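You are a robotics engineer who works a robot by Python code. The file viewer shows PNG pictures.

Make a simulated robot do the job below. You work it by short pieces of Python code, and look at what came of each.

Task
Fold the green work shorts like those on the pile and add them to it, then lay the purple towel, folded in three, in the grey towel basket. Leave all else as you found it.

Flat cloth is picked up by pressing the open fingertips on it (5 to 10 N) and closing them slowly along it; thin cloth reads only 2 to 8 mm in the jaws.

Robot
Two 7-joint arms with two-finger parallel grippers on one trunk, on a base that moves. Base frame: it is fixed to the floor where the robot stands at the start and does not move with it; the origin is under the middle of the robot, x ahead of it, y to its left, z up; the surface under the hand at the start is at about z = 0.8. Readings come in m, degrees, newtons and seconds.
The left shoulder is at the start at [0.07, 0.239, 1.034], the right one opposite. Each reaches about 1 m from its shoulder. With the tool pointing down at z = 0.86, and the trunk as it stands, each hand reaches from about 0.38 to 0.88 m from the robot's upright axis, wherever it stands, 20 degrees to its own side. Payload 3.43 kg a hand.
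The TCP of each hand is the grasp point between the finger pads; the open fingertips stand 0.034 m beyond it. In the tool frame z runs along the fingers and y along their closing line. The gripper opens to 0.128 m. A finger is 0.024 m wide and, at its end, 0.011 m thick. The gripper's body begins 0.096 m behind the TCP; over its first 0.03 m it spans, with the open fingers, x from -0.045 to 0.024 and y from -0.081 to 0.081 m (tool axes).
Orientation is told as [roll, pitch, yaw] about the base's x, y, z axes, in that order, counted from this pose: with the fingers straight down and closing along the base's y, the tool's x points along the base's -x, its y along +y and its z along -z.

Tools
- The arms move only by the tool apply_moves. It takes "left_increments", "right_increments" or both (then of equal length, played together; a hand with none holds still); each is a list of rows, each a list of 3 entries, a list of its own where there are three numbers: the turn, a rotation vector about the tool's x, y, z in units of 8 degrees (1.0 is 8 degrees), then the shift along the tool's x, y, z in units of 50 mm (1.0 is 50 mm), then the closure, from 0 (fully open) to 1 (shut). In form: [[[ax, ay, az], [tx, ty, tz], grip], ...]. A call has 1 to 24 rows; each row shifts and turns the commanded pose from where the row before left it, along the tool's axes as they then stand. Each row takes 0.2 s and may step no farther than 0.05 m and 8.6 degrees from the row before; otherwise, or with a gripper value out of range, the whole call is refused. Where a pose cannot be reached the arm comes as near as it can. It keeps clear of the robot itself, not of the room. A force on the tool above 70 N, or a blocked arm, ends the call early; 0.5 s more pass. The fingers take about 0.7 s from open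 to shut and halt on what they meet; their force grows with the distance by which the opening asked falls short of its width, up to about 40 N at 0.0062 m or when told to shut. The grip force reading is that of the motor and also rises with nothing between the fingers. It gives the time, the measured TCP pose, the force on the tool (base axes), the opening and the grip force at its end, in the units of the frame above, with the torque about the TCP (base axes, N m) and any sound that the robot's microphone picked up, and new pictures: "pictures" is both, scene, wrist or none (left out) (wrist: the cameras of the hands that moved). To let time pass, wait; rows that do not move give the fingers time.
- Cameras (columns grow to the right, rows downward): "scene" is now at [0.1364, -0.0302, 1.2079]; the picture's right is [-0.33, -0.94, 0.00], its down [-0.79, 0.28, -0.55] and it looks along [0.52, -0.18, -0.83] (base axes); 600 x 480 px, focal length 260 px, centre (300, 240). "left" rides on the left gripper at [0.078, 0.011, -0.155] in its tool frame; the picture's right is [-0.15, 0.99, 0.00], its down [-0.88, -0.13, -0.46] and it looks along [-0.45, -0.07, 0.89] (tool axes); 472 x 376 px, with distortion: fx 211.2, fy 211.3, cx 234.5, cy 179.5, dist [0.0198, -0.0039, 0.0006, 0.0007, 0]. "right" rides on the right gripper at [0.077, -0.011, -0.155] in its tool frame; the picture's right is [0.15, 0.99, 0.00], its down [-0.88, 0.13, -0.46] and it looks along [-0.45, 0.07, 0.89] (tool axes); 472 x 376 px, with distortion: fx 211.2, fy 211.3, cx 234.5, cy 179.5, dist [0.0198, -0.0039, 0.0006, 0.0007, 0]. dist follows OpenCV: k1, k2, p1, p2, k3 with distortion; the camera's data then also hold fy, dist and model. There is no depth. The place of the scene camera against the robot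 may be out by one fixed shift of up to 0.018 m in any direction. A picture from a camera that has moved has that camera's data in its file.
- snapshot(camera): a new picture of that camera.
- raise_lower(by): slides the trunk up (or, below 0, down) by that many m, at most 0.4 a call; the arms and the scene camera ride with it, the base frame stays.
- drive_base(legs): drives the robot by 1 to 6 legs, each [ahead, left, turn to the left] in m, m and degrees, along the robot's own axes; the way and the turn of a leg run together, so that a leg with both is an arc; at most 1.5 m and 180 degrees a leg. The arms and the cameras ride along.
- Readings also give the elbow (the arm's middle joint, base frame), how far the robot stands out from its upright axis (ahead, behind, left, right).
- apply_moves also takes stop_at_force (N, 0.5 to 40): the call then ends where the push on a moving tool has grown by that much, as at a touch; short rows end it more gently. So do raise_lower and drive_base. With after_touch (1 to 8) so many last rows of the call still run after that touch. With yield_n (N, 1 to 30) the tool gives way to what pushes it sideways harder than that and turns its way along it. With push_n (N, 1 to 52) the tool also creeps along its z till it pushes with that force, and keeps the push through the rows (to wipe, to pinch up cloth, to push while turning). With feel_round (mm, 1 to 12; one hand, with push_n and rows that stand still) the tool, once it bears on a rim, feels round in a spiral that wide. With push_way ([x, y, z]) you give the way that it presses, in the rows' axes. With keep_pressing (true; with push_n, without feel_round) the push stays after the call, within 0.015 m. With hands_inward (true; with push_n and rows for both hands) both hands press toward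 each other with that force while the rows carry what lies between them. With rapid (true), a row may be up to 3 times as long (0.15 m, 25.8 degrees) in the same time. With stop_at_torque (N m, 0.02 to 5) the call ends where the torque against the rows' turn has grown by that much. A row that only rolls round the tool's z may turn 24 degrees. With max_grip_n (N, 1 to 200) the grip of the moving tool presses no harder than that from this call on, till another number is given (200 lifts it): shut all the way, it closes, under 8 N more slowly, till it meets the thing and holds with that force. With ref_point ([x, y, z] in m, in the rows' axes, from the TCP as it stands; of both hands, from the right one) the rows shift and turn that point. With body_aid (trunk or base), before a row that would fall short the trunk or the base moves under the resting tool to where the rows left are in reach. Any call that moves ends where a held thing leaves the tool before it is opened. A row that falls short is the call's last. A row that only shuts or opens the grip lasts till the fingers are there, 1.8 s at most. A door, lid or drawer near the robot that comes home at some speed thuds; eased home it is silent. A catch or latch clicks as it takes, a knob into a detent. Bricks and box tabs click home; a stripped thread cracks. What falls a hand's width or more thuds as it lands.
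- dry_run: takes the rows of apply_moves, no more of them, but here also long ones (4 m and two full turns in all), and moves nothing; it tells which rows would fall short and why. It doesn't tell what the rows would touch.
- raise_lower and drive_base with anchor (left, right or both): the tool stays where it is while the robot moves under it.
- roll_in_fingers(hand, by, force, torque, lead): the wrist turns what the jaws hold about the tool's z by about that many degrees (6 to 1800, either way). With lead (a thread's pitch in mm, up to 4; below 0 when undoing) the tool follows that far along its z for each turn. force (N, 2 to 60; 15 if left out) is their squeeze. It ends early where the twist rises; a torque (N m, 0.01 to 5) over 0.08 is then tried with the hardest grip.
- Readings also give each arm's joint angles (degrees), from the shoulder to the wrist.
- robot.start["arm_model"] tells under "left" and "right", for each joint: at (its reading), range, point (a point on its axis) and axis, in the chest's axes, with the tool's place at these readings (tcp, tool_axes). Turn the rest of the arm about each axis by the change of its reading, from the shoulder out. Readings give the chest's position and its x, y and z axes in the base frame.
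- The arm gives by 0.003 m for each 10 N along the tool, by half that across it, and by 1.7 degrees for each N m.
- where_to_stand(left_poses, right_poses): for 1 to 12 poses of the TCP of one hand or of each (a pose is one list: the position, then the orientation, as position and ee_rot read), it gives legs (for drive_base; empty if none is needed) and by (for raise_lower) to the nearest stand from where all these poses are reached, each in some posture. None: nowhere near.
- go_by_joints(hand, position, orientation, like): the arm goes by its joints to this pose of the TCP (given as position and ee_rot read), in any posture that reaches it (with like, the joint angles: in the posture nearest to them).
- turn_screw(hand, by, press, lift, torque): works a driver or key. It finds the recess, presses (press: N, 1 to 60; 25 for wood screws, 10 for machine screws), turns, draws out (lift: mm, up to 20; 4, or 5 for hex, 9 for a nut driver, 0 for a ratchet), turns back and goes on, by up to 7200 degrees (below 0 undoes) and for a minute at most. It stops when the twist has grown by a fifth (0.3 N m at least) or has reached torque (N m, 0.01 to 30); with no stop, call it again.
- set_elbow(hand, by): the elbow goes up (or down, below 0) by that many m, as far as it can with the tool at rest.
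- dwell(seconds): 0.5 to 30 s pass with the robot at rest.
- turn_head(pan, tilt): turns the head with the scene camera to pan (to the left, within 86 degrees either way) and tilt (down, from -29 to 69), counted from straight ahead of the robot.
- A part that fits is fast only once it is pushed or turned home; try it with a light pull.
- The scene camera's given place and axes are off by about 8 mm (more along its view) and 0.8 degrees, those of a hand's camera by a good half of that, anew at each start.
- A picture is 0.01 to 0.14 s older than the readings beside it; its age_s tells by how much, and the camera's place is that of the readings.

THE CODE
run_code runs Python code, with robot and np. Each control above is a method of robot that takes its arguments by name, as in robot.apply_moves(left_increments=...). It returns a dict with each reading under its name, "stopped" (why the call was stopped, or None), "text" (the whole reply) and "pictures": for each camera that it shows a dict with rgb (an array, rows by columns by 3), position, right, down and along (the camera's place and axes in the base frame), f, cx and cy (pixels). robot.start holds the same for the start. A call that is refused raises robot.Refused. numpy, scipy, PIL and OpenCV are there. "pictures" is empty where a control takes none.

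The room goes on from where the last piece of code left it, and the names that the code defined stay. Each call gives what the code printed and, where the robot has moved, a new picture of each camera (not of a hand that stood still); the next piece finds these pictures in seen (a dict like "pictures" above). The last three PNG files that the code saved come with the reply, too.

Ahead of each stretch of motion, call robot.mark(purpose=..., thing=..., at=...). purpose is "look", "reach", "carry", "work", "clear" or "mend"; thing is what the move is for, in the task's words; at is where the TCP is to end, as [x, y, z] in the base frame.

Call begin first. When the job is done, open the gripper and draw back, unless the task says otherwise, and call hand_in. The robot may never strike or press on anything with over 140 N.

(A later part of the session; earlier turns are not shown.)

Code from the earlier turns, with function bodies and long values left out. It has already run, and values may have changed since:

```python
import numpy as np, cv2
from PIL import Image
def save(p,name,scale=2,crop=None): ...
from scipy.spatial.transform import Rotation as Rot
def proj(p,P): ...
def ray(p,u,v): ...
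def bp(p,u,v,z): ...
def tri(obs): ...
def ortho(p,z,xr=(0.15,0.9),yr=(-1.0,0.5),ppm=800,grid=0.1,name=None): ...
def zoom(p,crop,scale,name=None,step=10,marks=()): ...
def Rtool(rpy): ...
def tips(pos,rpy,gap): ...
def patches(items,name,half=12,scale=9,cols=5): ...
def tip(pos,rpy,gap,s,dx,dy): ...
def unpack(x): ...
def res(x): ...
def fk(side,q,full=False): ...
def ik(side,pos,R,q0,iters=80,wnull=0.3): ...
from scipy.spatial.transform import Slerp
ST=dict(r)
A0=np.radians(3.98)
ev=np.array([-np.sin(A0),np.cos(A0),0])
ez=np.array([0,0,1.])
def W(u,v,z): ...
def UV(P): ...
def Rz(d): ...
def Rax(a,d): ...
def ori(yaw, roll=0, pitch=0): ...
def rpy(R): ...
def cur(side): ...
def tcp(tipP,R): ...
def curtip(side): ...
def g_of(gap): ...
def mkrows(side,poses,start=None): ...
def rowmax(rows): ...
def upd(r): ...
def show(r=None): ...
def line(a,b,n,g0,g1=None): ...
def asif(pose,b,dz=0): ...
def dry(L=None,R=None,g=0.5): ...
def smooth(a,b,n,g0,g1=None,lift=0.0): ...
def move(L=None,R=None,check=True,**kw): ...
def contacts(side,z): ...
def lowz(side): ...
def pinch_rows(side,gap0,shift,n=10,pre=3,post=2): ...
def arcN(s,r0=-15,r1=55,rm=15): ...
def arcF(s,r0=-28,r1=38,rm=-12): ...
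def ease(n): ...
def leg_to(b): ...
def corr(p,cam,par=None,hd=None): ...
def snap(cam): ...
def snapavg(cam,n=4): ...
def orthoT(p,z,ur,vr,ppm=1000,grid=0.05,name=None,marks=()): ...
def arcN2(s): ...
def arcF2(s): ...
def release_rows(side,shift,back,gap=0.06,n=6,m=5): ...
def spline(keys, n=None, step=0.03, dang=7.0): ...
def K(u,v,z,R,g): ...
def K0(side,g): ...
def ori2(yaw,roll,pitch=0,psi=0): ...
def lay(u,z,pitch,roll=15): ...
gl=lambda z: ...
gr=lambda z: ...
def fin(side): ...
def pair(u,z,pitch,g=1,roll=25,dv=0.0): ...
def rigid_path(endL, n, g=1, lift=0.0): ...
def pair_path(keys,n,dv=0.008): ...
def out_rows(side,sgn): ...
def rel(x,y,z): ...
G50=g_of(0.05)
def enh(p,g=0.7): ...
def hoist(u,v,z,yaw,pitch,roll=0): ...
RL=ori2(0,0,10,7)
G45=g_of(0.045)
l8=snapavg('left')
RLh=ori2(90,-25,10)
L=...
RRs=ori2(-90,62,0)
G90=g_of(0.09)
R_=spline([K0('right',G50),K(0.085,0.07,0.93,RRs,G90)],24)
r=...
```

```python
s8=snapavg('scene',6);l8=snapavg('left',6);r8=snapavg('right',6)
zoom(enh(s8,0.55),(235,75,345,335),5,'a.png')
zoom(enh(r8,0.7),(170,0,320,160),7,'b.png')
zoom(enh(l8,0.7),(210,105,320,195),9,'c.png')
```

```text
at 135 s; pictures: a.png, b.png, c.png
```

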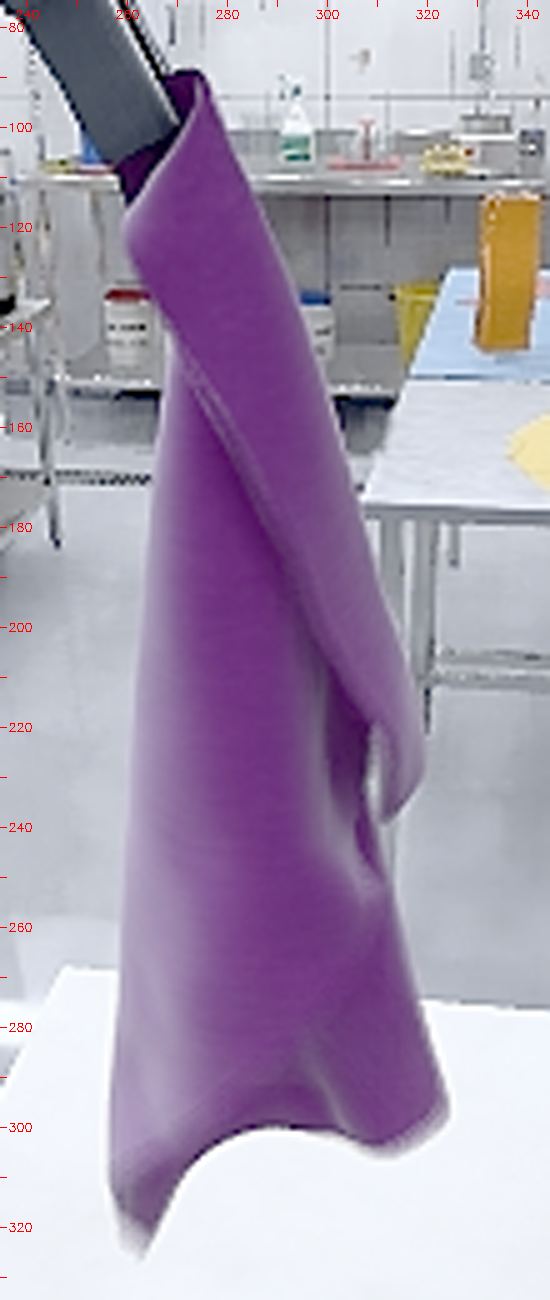

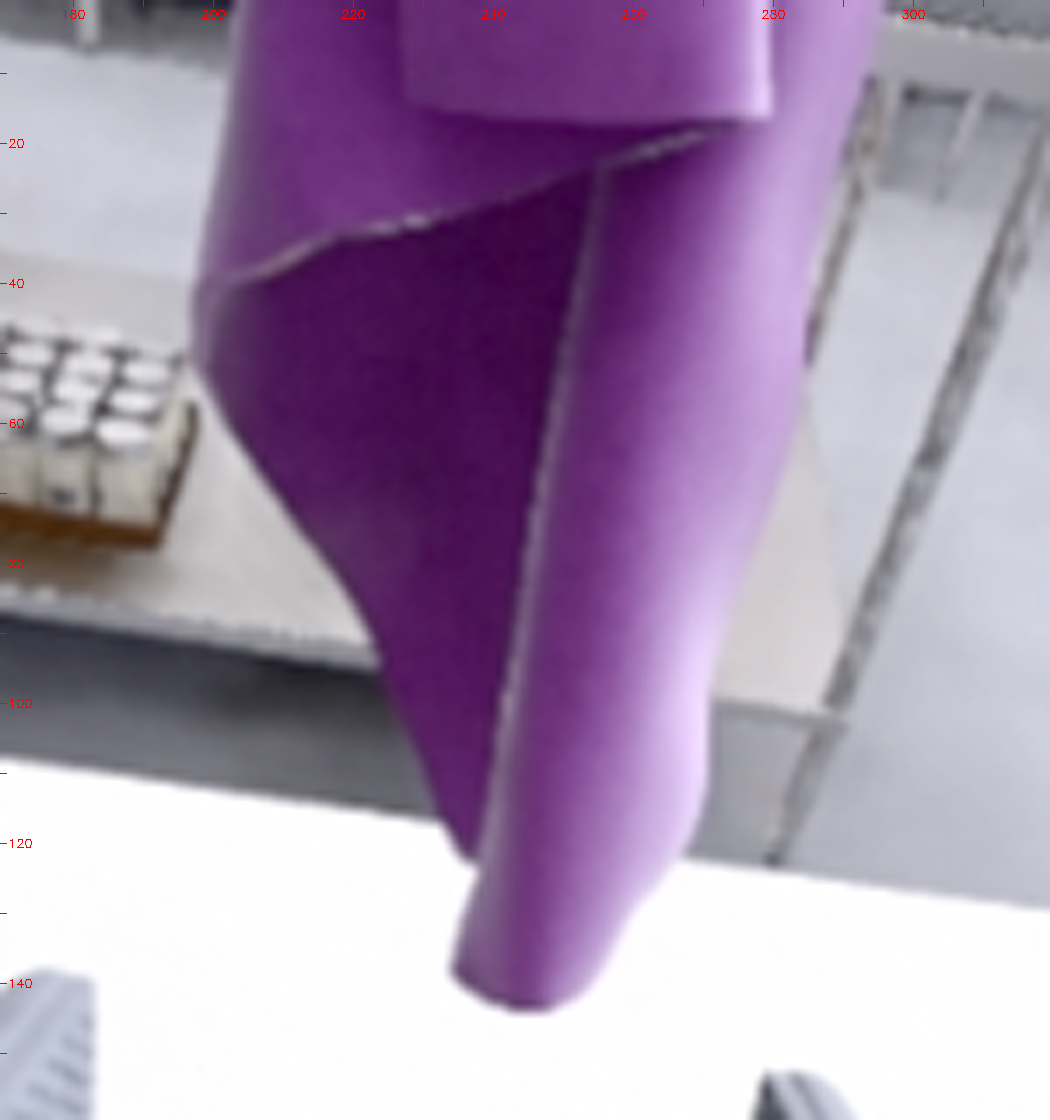

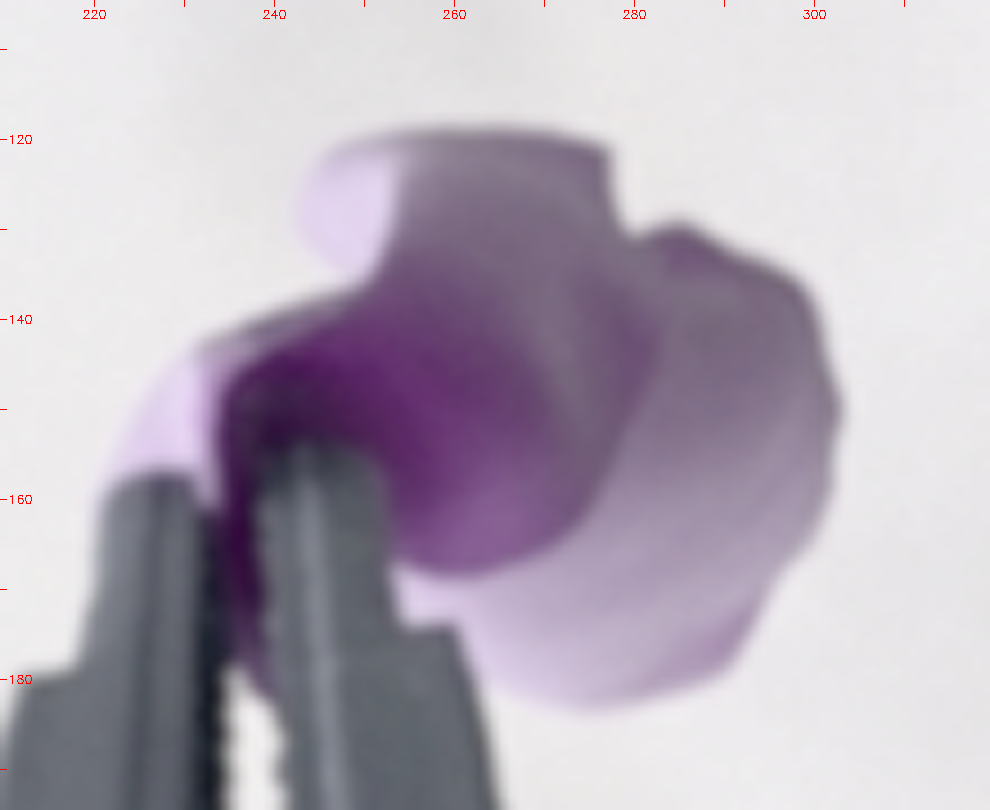

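```python
upd(robot.dwell(seconds=2.0))
s8=snap('scene');l8=snap('left');r8=snap('right')
a=zoom(enh(s8,0.5),(270,170,340,260),10)
b=zoom(enh(r8,0.7),(200,0,300,50),10)
c=zoom(enh(l8,0.7),(220,110,320,150),10)
Image.fromarray(np.hstack([a,np.vstack([b,c])])).save('a.png')
for n,o in [('B',[(s8,311,239),(r8,228,14),(l8,277,121)]),('B2',[(s8,319,229),(r8,279,16),(l8,247,122)]),('low',[(s8,262,326),(r8,237,122)]),('D',[(s8,324,297),(r8,234,138)]),('D',[(s8,312,306),(r8,234,138)])]:
    X_,e=tri(o);print(n,UV(X_),e,np.linalg.norm(X_-curtip('left')[0]))
```

```text
B [0.0614 0.2511 1.1861] [array([1.6, 0.6]), array([-0.6, -1.7]), array([-0.4,  1.5])] 0.2285884237752675
B2 [0.1171 0.2428 1.1862] [array([ 1.2, -4.9]), array([-6.4,  7.1]), array([-0.1,  1.7])] 0.2292556413622934
low [0.0975 0.3824 0.9014] [array([-1.5, -4.3]), array([-3.,  3.])] 0.4978763109002382
D [0.096  0.2248 1.0103] [array([0.6, 1.2]), array([ 1.1, -1.2])] 0.40093045823986984
D [0.0961 0.2523 0.9806] [array([0.1, 0.1]), array([ 0.1, -0.1])] 0.42366469550131897
at 138 s; pictures: scene, a.png
```

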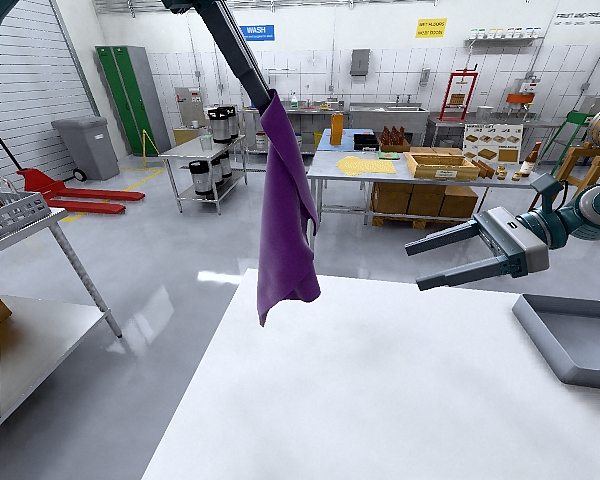

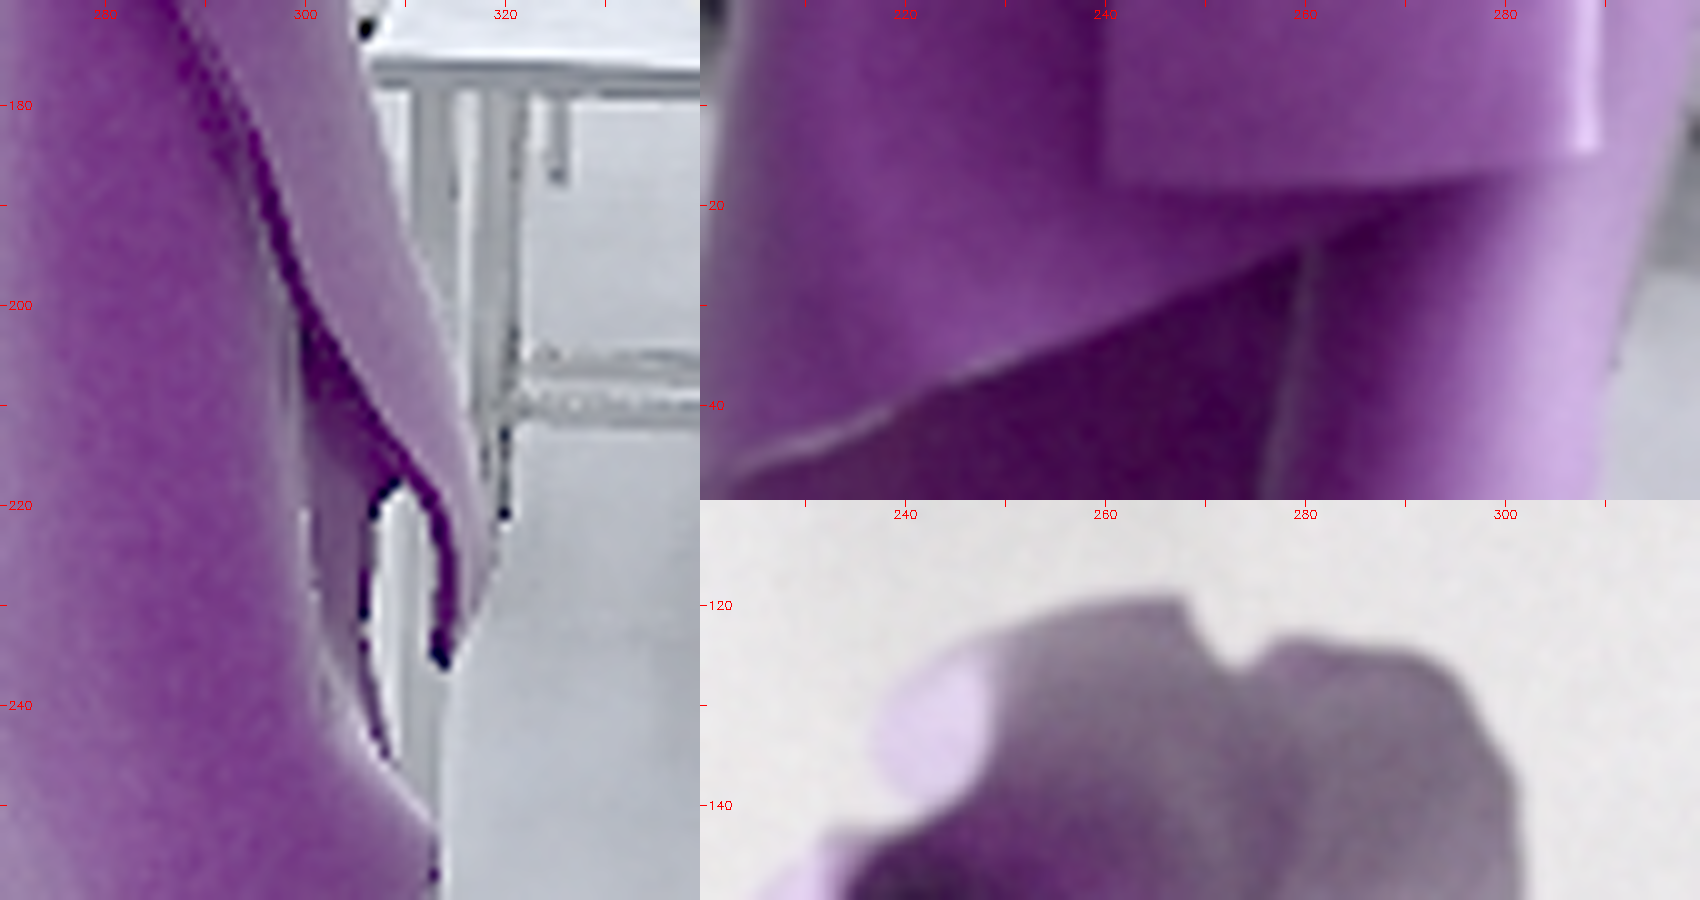

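```python
tl,Rl=curtip('left')
def spinL(a): 
    R=Rz(a)@Rl; return (tcp(tl,R),R,1)
for spin,psi,roll in [(75,-10,90),(75,-10,100),(60,-25,95),(45,-40,95)]:
    Bp=tl+Rz(spin)@(W(0.068,0.246,1.20)-tl)
    R=ori2(-90,roll,0,psi); d=R[:,2]
    t=dry([spinL(spin/2),spinL(spin),spinL(spin)],[(tcp(Bp-0.14*d,R),R),(tcp(Bp-0.1*d,R),R),(tcp(Bp+0.025*d,R),R)],0.7)
    print(spin,psi,roll,UV(Bp),t)
```

```text
75 -10 90 [0.1734 0.2802 1.2   ] every row is in reach
75 -10 100 [0.1734 0.2802 1.2   ] every row is in reach
60 -25 95 [0.1575 0.2626 1.2   ] every row is in reach
45 -40 95 [0.1376 0.2496 1.2   ] right hand would fall short: row 1, 2, 3 (row 1: joint 4 at its end (1 is at the shoulder); short by 0.028 m and 14.0 degrees; another posture of the arm reaches the last pose; with body_aid the robot looks for a place from which the rows are in reach)
at 138 s; pictures: scene
```

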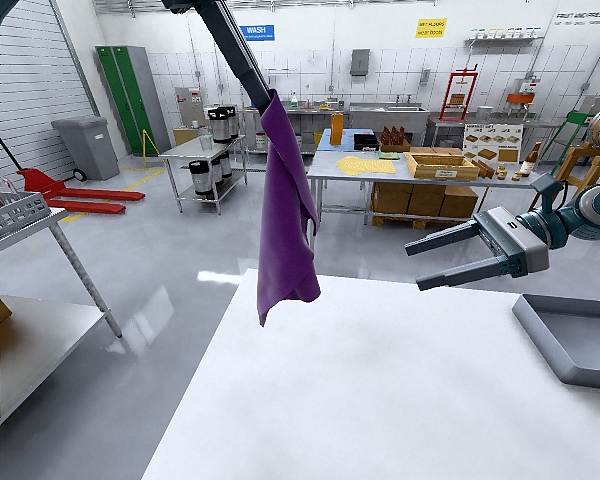

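```python
spin=70
Bp=tl+Rz(spin)@(W(0.068,0.246,1.20)-tl)
RRs=ori2(-90,94,0,-15); dR=RRs[:,2]
t_=np.arange(1,25)/24; e_=3*t_**2-2*t_**3
L=[spinL(spin*e) for e in e_]
G40=g_of(0.04)
R_=spline([K0('right',G90),(tcp(Bp-0.15*dR-0.015*ez,ori2(-90,82,0,-10)),ori2(-90,82,0,-10),0.5),(tcp(Bp-0.09*dR,RRs),RRs,G40)],24)
robot.mark(purpose='reach',thing='purple towel, second corner of the short edge',at=tcp(Bp+0.02*dR,RRs).tolist())
r=move(L,R_); show(r)
upd(robot.dwell(seconds=2.5))
s8=snap('scene');l8=snap('left');r8=snap('right')
zoom(enh(r8,0.6),(150,20,330,220),5,'a.png')
zoom(enh(l8,0.7),(190,60,330,200),7,'b.png')
zoom(enh(s8,0.55),(220,75,380,335),4,'c.png')
```

```text
stopped: None  t 144.0
   left joints allow a turn about the tool's z of : [210.0, -140.0]
   right joints allow a turn about the tool's z of : [330.0, -140.0]
left tip [0.562  0.1822 1.3967] uv [0.0973 0.3335] rpy [-11.3, 25.0, 158.9] F [0.8, 0.8, -1.1] gap 0.0052 gf 5.0 q [128.8, 16.7, -80.4, 85.4, -77.6, 98.4, 37.8] elb [0.269, 0.436, 1.501]
right tip [0.6206 0.0395 1.1947] uv [0.1458 0.187 ] rpy [-175.5, 85.9, 83.5] F [2.8, -3.1, 1.3] gap 0.0389 gf 0.0 q [48.4, 62.4, -45.7, 119.2, -45.2, 17.5, -55.5] elb [0.393, -0.507, 1.105]
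base [-0.0174, 0.0085, 16.3] chest [-0.0112, 0.0073, 1.2333]
at 147 s; pictures: scene, right, left, a.png, b.png, c.png
```

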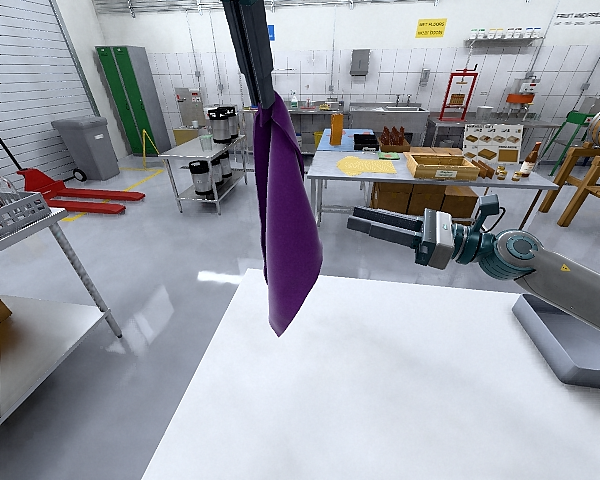

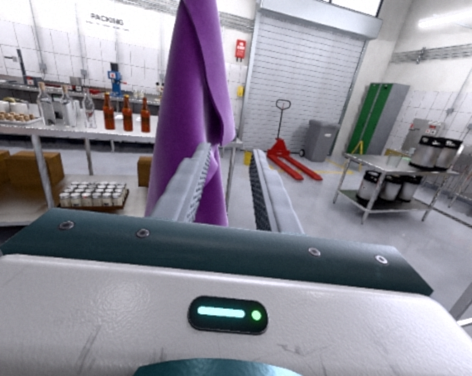

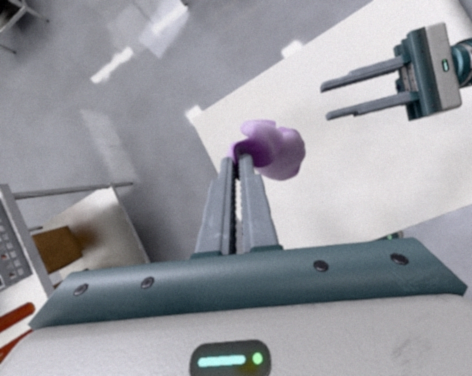

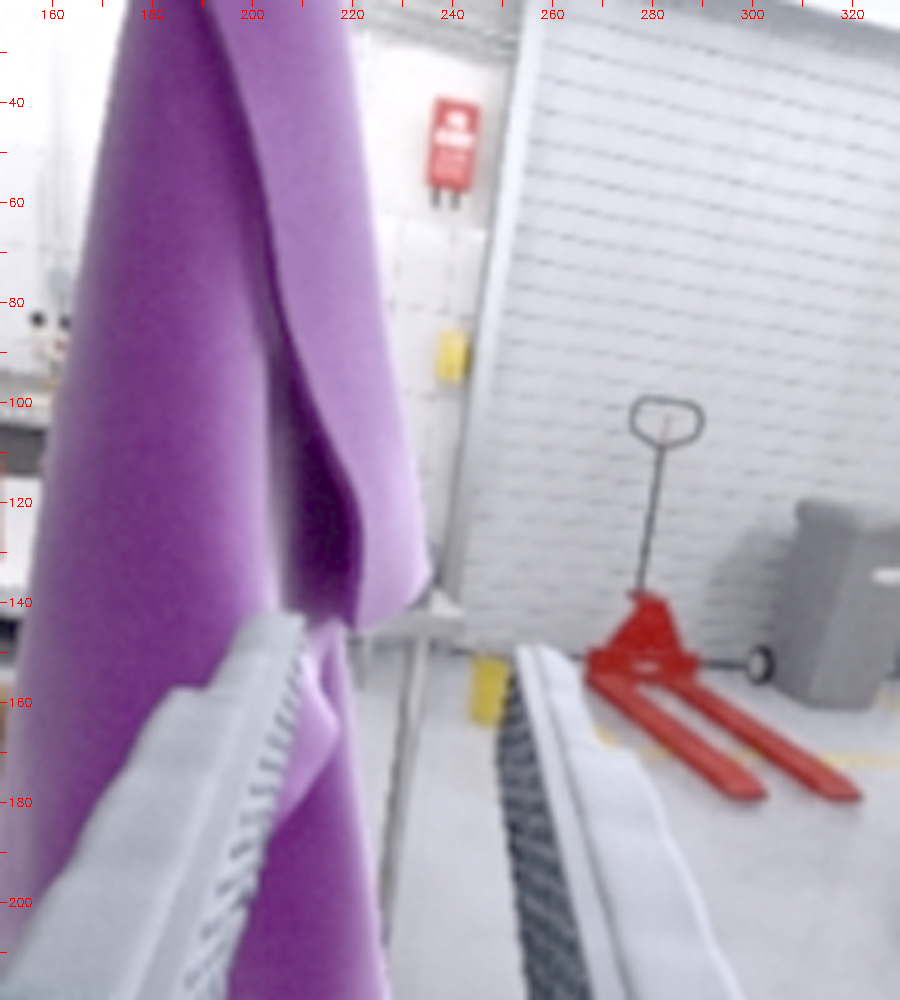

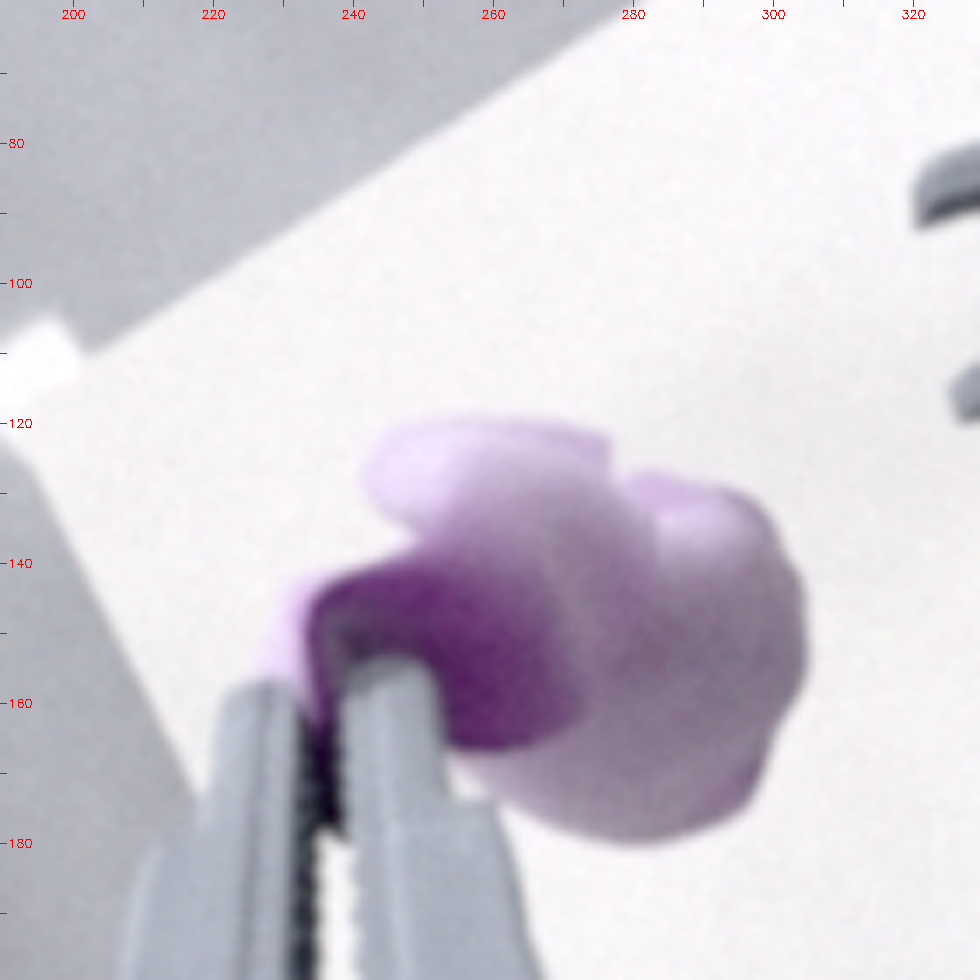

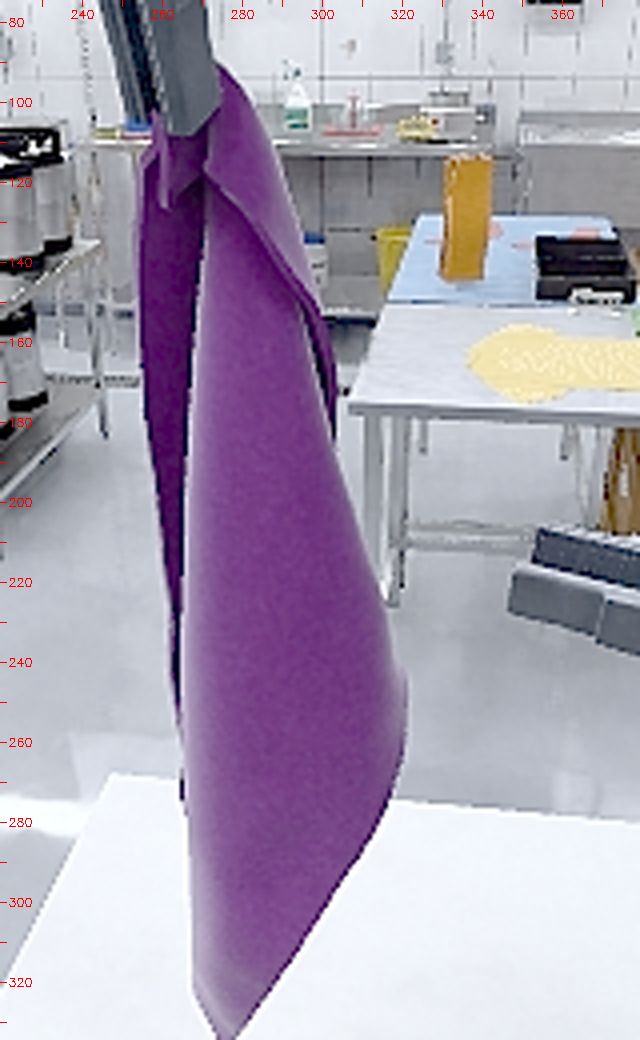

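```python
def purple(im):
    a=im.astype(int); return (a[...,0]-a[...,1]>14)&(a[...,2]-a[...,1]>18)
tiles=[];obs=[]
for k in range(6):
    r8=snap('right');l8=snap('left');obs.append((r8,l8))
    tiles.append(np.vstack([zoom(enh(r8,0.6),(190,95,250,165),4),zoom(enh(l8,0.7),(235,105,295,150),4)]))
    m=purple(r8['rgb'])[132]; print(np.where(m[150:260])[0].max()+150)
    robot.dwell(seconds=0.5) if False else None
Image.fromarray(np.hstack(tiles)).save('a.png')
r8,l8=obs[-1]
def intool(side,X):
    t,R=curtip(side); return R.T@(X-t)
X_,e=tri([(r8,221.5,146),(l8,277,122)]);print(UV(X_),e,intool('right',X_))
```

```text
235
235
235
235
235
235
[0.1588 0.2702 1.1843] [array([ 1.5, -0.1]), array([0.3, 1.1])] [-0.0163 -0.0087  0.0829]
at 150 s; pictures: a.png
```

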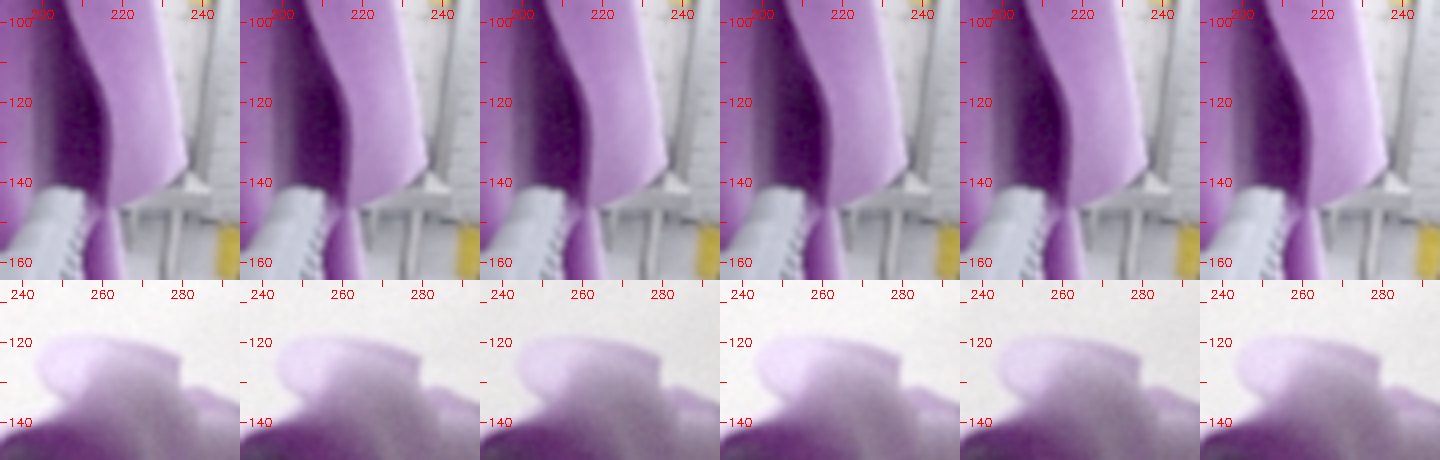

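```python
tiles=[]
for k in range(8):
    d=robot.dwell(seconds=0.5); upd(d)
    r8=snap('right');l8=snap('left');obs.append((r8,l8))
    tiles.append(np.vstack([zoom(enh(r8,0.6),(190,95,245,165),3),zoom(enh(l8,0.7),(240,105,295,150),3)]))
    g=r8['rgb'][126:132,195:240,1].mean(0); print(d['time_s'],195+np.argmax(np.diff(g)[:35])+0.5)
Image.fromarray(np.hstack(tiles)).save('a.png')
```

```text
150.6 217.5
151.7 221.5
152.7 222.5
153.2 222.5
153.8 221.5
154.9 218.5
155.5 217.5
156.0 217.5
at 156 s; pictures: scene, a.png
```

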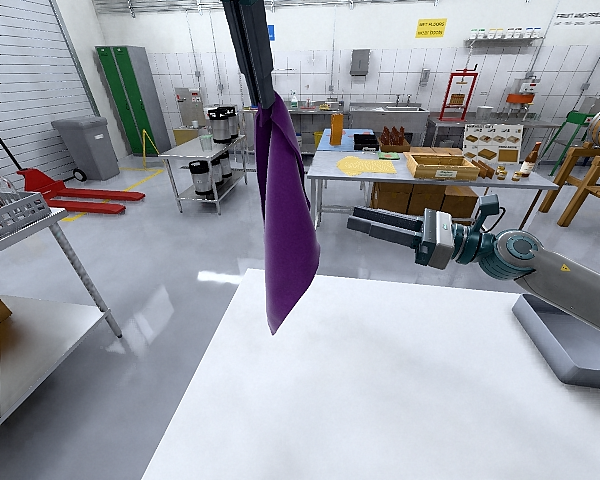

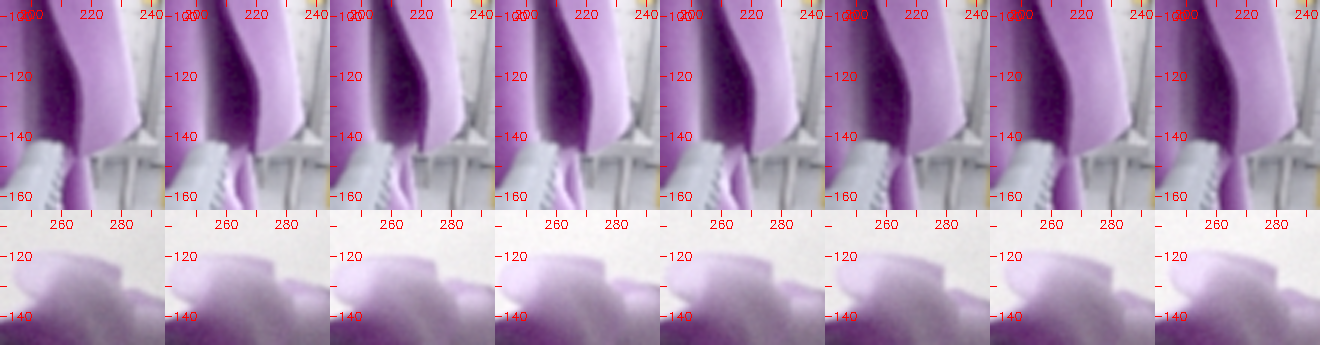

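```python
p,R=cur('right')
tgt=p+R@np.array([-0.002,0.0005,0.107])
robot.mark(purpose='reach',thing='purple towel, second corner of the short edge',at=tgt.tolist())
r=move(None,spline([K0('right',G40),(tgt,R,G40)],8)); show(r)
r8=snap('right');l8=snap('left')
Image.fromarray(np.hstack([zoom(enh(r8,0.6),(170,60,290,220),5),zoom(enh(l8,0.7),(220,60,340,220),5)])).save('a.png')
```

```text
stopped: None  t 159.0
   right joints allow a turn about the tool's z of : [340.0, -150.0]
left tip [0.5621 0.1821 1.3967] uv [0.0974 0.3334] rpy [-11.3, 25.0, 158.9] F [0.8, 1.1, -1.3] gap 0.0052 gf 4.6 q [128.8, 16.6, -80.4, 85.4, -77.6, 98.4, 37.8] elb [0.269, 0.436, 1.501]
right tip [0.6411 0.1447 1.2004] uv [0.1736 0.2905] rpy [-175.5, 85.9, 83.5] F [2.3, -3.5, 1.2] gap 0.0389 gf 0.2 q [68.9, 52.3, -69.5, 114.2, -57.0, 5.7, -42.8] elb [0.468, -0.434, 1.141]
base [-0.0174, 0.0085, 16.3] chest [-0.0109, 0.0076, 1.2334]
at 159 s; pictures: scene, right, a.png
```

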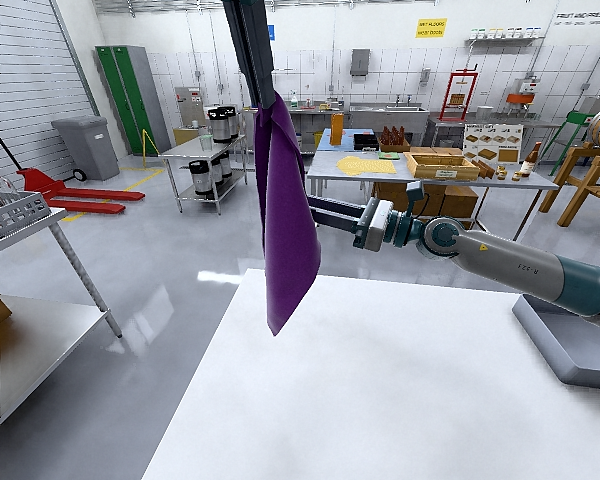

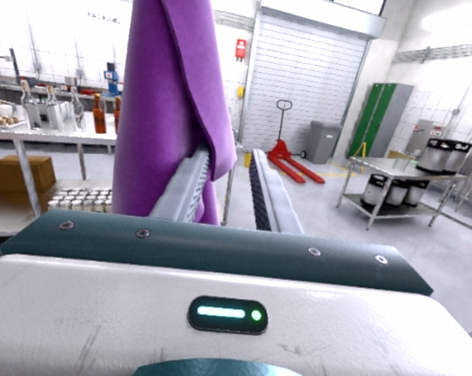

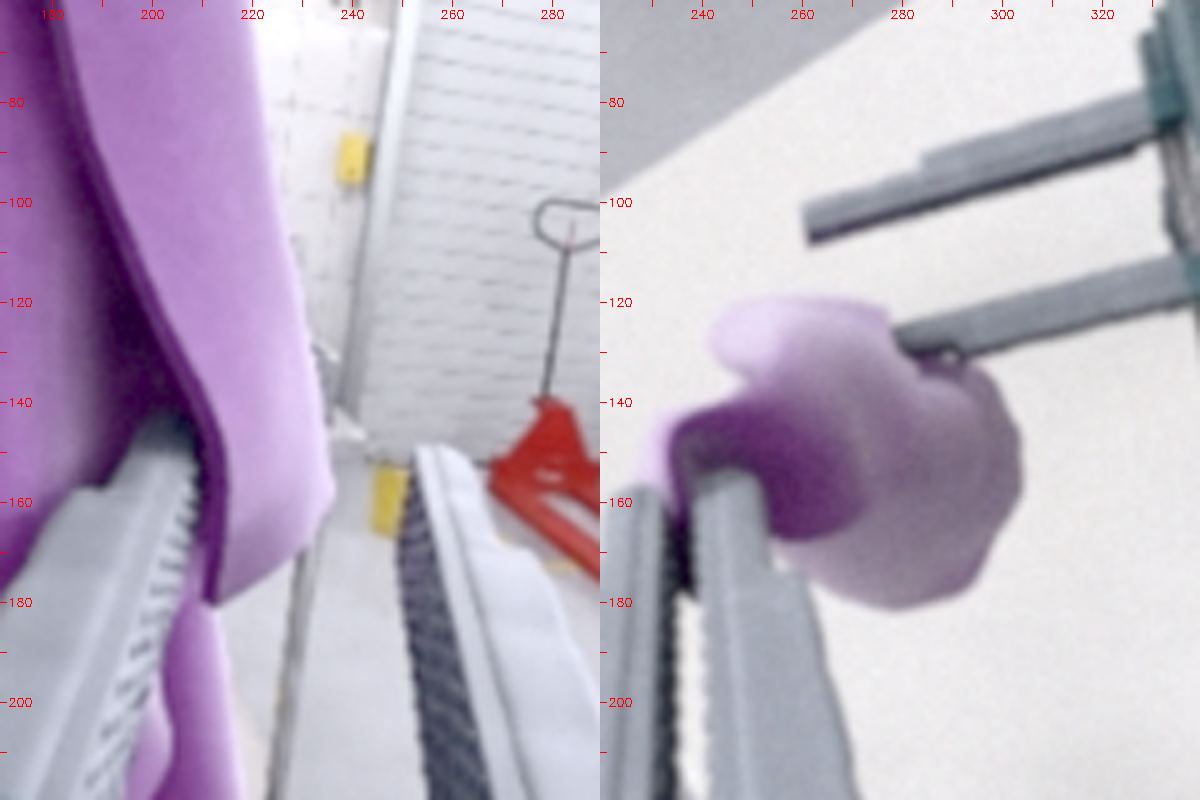

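```python
p,R=cur('right')
rows=[(p+R@np.array([0,-0.011,0.002])*k/5,R,g_of(0.039*(1-k/5))) for k in range(1,6)]
rows+=[rows[-1]]*3
r=move(None,rows); show(r)
r8=snap('right');l8=snap('left')
Image.fromarray(np.hstack([zoom(enh(r8,0.6),(170,60,290,220),5),zoom(enh(l8,0.7),(220,60,340,220),5)])).save('a.png')
```

```text
stopped: None  t 160.7
   left_mean force : [0.81, 1.15, -1.2]
   right_mean force : [3.04, -2.67, 1.32]
   right joints allow a turn about the tool's z of : [350.0, -150.0]
left tip [0.5621 0.1822 1.3967] uv [0.0974 0.3335] rpy [-11.3, 25.0, 158.9] F [0.9, 1.1, -1.4] gap 0.0052 gf 5.1 q [128.8, 16.6, -80.4, 85.4, -77.6, 98.4, 37.8] elb [0.269, 0.436, 1.501]
right tip [0.6305 0.1487 1.2003] uv [0.1633 0.2953] rpy [-178.9, 85.6, 80.2] F [3.1, -2.8, 1.5] gap 0.0029 gf 31.2 q [71.0, 52.7, -73.0, 116.0, -57.6, 2.8, -41.9] elb [0.469, -0.436, 1.15]
base [-0.0174, 0.0085, 16.3] chest [-0.0109, 0.0076, 1.2333]
at 161 s; pictures: scene, right, a.png
```

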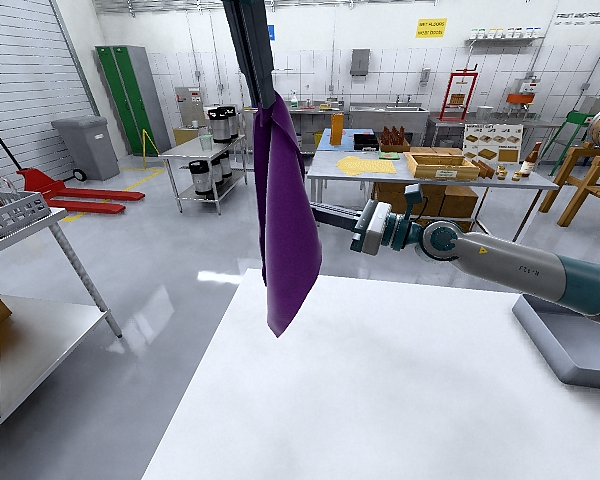

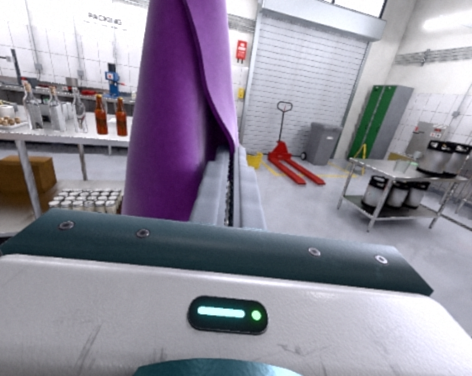

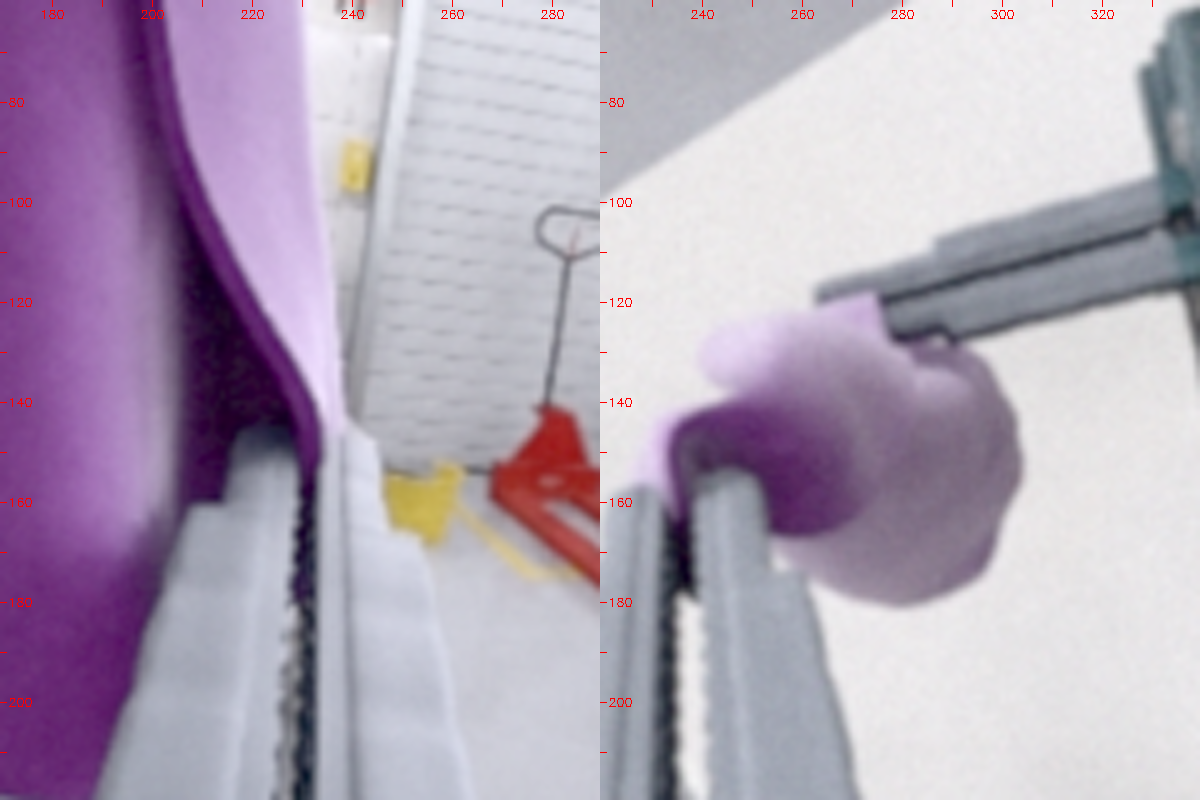

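```python
HD=ST['robot x, y, heading'][2]; PSI=HD-np.degrees(A0)
fx=Rz(HD)@np.array([1.,0,0]);fy=Rz(HD)@np.array([0,1.,0])
def oriH(yaw,roll,pitch=0): return ori2(yaw,roll,pitch,PSI)
YC=-0.05
def tpair(x,z,pitch,sep,g=1,roll=8,yc=None):
    yc=YC if yc is None else yc
    a=oriH(90,-roll,pitch);b=oriH(-90,roll,pitch)
    return (tcp(rel(x,yc+sep/2,z),a),a,g),(tcp(rel(x,yc-sep/2,z),b),b,g)
end=tpair(0.52,1.33,10,0.215)
tl,Rl=curtip('left');tr,Rr=curtip('right')
eL,eR=end; tl1=eL[0]+0.034*eL[1][:,2];tr1=eR[0]+0.034*eR[1][:,2]
sL=Slerp([0,1],Rot.from_matrix([Rl,eL[1]]));sR=Slerp([0,1],Rot.from_matrix([Rr,eR[1]]))
L=[];R_=[]
for e in ease(24):
    c=tl+(tl1-tl)*e; d=(tr-tl)*(1-e)+(tr1-tl1)*e; d*=(0.21+0.005*e)/np.linalg.norm(d)
    a=sL(e).as_matrix();b=sR(e).as_matrix()
    L.append((tcp(c,a),a,1));R_.append((tcp(c+d,b),b,1))
print(rowmax(mkrows('left',L)),rowmax(mkrows('right',R_)))
robot.mark(purpose='work',thing='purple towel, spread it by its short edge',at=eR[0].tolist())
r=move(L,R_); show(r)
```

```text
(np.float64(2.9537279970766197), np.float64(0.0058743303985651415)) (np.float64(4.5738246216742535), np.float64(0.01527987182295198))
stopped: None  t 166.6
   left joints allow a turn about the tool's z of : [160.0, -220.0]
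   right joints allow a turn about the tool's z of : [220.0, -150.0]
left tip [0.4652 0.2099 1.3303] uv [0.0027 0.3678] rpy [-10.0, 8.2, 105.0] F [1.1, 0.6, -0.3] gap 0.0052 gf 3.5 q [122.6, 26.1, -75.6, 98.0, -63.6, 101.8, -10.4] elb [0.258, 0.503, 1.454]
right tip [0.5259 0.0048 1.3311] uv [0.049  0.1589] rpy [10.0, 7.9, -72.5] F [-1.2, -0.7, -1.1] gap 0.0029 gf 30.6 q [139.6, 37.4, -100.4, 101.1, -53.3, 90.8, -26.4] elb [0.412, -0.362, 1.503]
base [-0.0174, 0.0085, 16.3] chest [-0.0115, 0.0084, 1.2323]
at 167 s; pictures: scene, right, left
```

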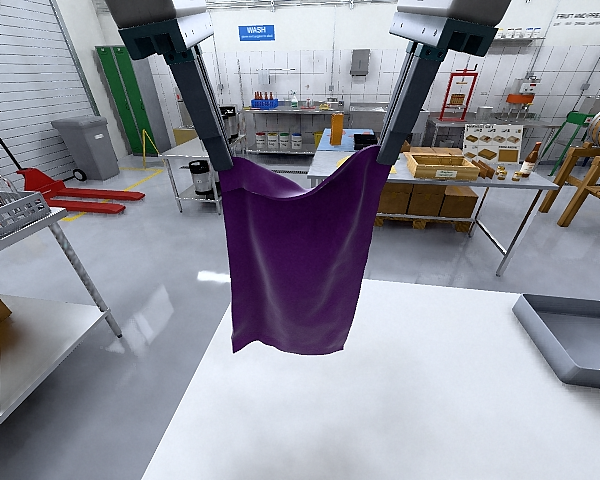

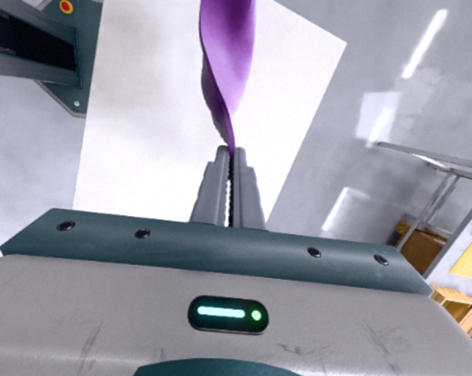

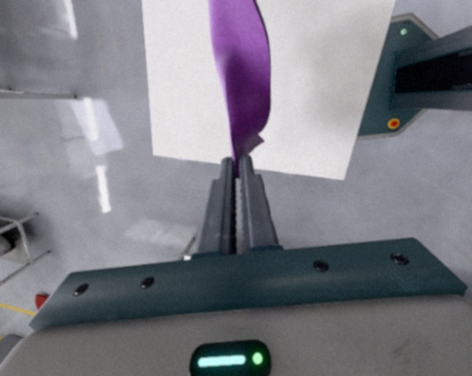

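```python
s9=snap('scene');l9=snap('left');r9=snap('right')
def REL(X):
    bx,by,bh=ST['robot x, y, heading']; return Rz(-bh)@(np.asarray(X)-[bx,by,0])
def on_plane_x(p,u,v,x):
    d=ray(p,u,v);t=(x-REL(p['position'])[0])/(d@fx);return REL(p['position']+t*d)
zoom(enh(s9,0.6),(200,130,410,370),4,'a.png')
Image.fromarray(np.hstack([zoom(enh(l9,0.7),(190,0,300,190),5),zoom(enh(r9,0.7),(180,0,290,190),5)])).save('b.png')
for px in[(233,353),(343,349),(300,354),(221,171),(390,166),(285,197)]: print(px,on_plane_x(s9,*px,0.52))
print(REL(curtip('left')[0]),REL(curtip('right')[0]))
```

```text
(233, 353) [0.52   0.1045 0.9186]
(343, 349) [ 0.52   -0.1384  0.909 ]
(300, 354) [ 0.52   -0.0416  0.9   ]
(221, 171) [0.52   0.0616 1.3218]
(390, 166) [ 0.52   -0.1681  1.3227]
(285, 197) [ 0.52   -0.0222  1.2815]
[0.5198 0.0579 1.3303] [ 0.5205 -0.1561  1.3311]
at 169 s; pictures: a.png, b.png
```

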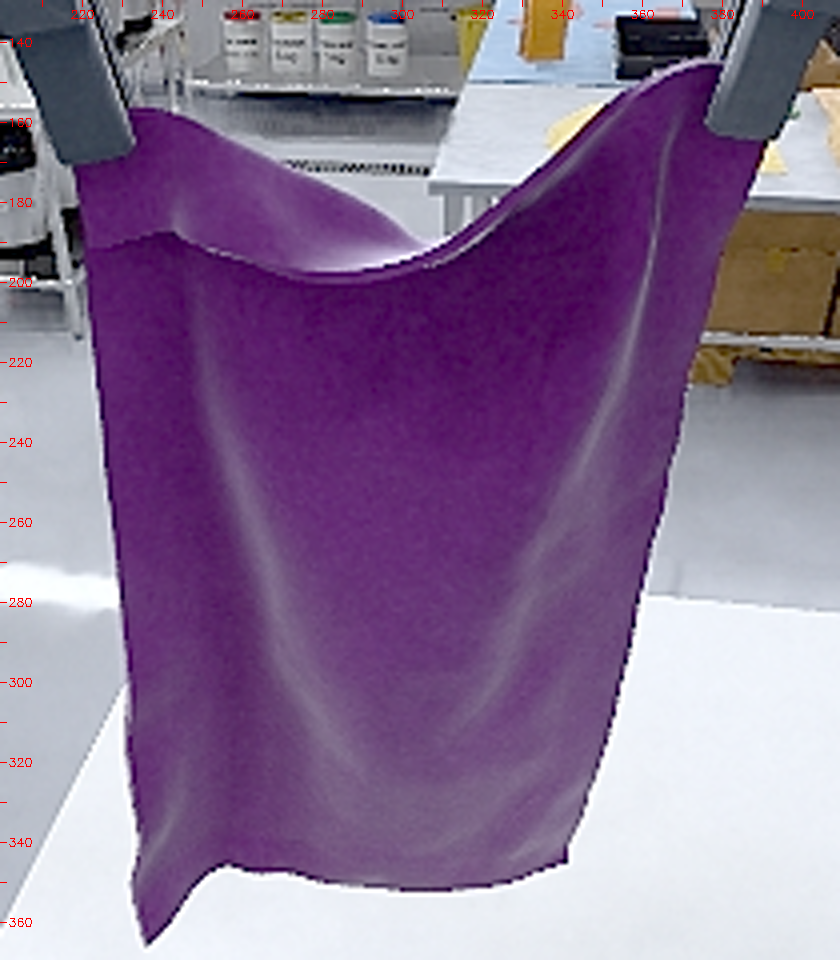

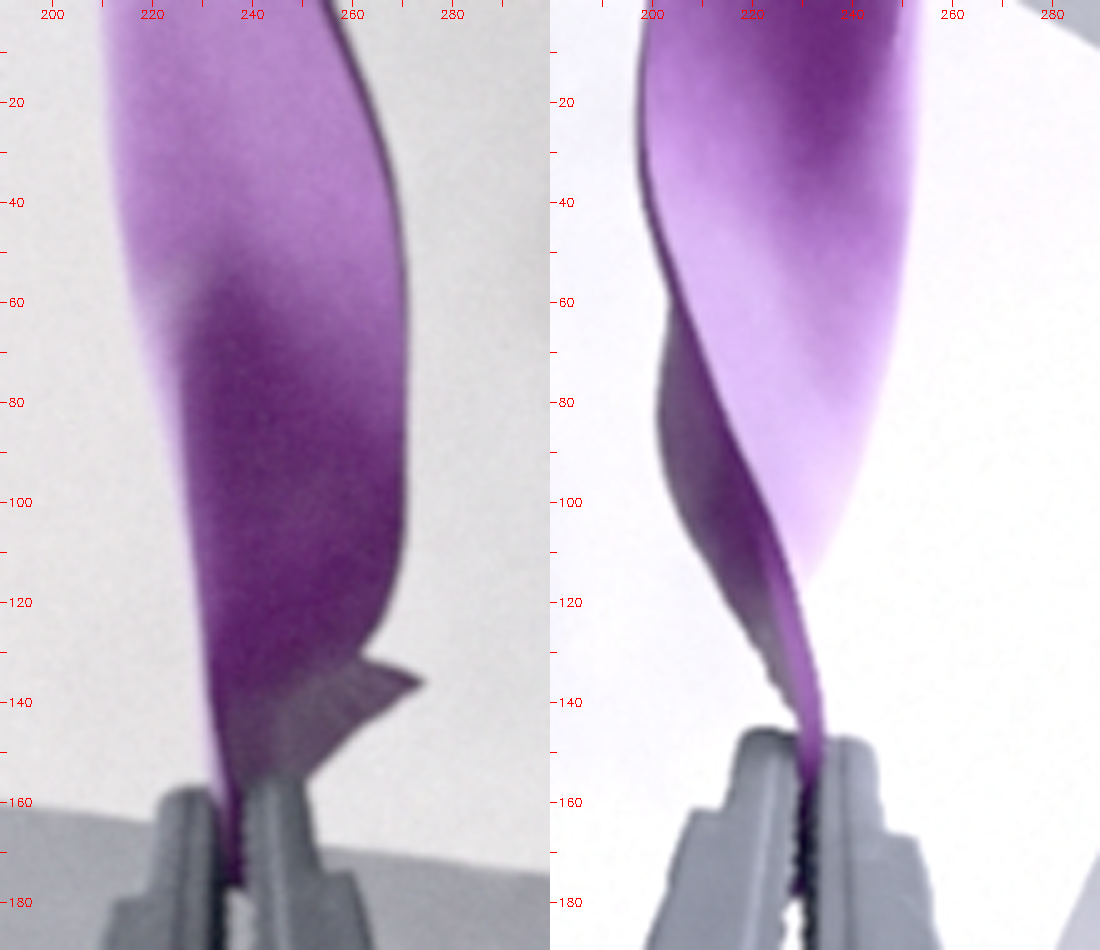

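```python
X_,e=tri([(s9,236.5,366),(l9,274.5,136)]);print(REL(X_),e)
SEP=0.228
def tp(x,h,pitch,dl=(0,-0.028),g=1,sep=None,pl=None):
    sep=SEP if sep is None else sep
    a=oriH(90,-8,pitch if pl is None else pl);b=oriH(-90,8,pitch)
    return (tcp(rel(x+dl[0],YC+sep/2,0.8+h+dl[1]),a),a,g),(tcp(rel(x,YC-sep/2,0.8+h),b),b,g)
keys=[(0.42,0.49,0),(0.33,0.445,-5),(0.345,0.415,-5),(0.42,0.385,-5),(0.52,0.295,-5),(0.62,0.195,-5),(0.68,0.135,0)]
print(dry([tp(*k)[0] for k in keys],[tp(*k)[1] for k in keys],1))
```

```text
[0.4962 0.0939 0.9077] [array([ 0.6, -0.1]), array([0.1, 0.5])]
every row is in reach
at 169 s; pictures: scene
```

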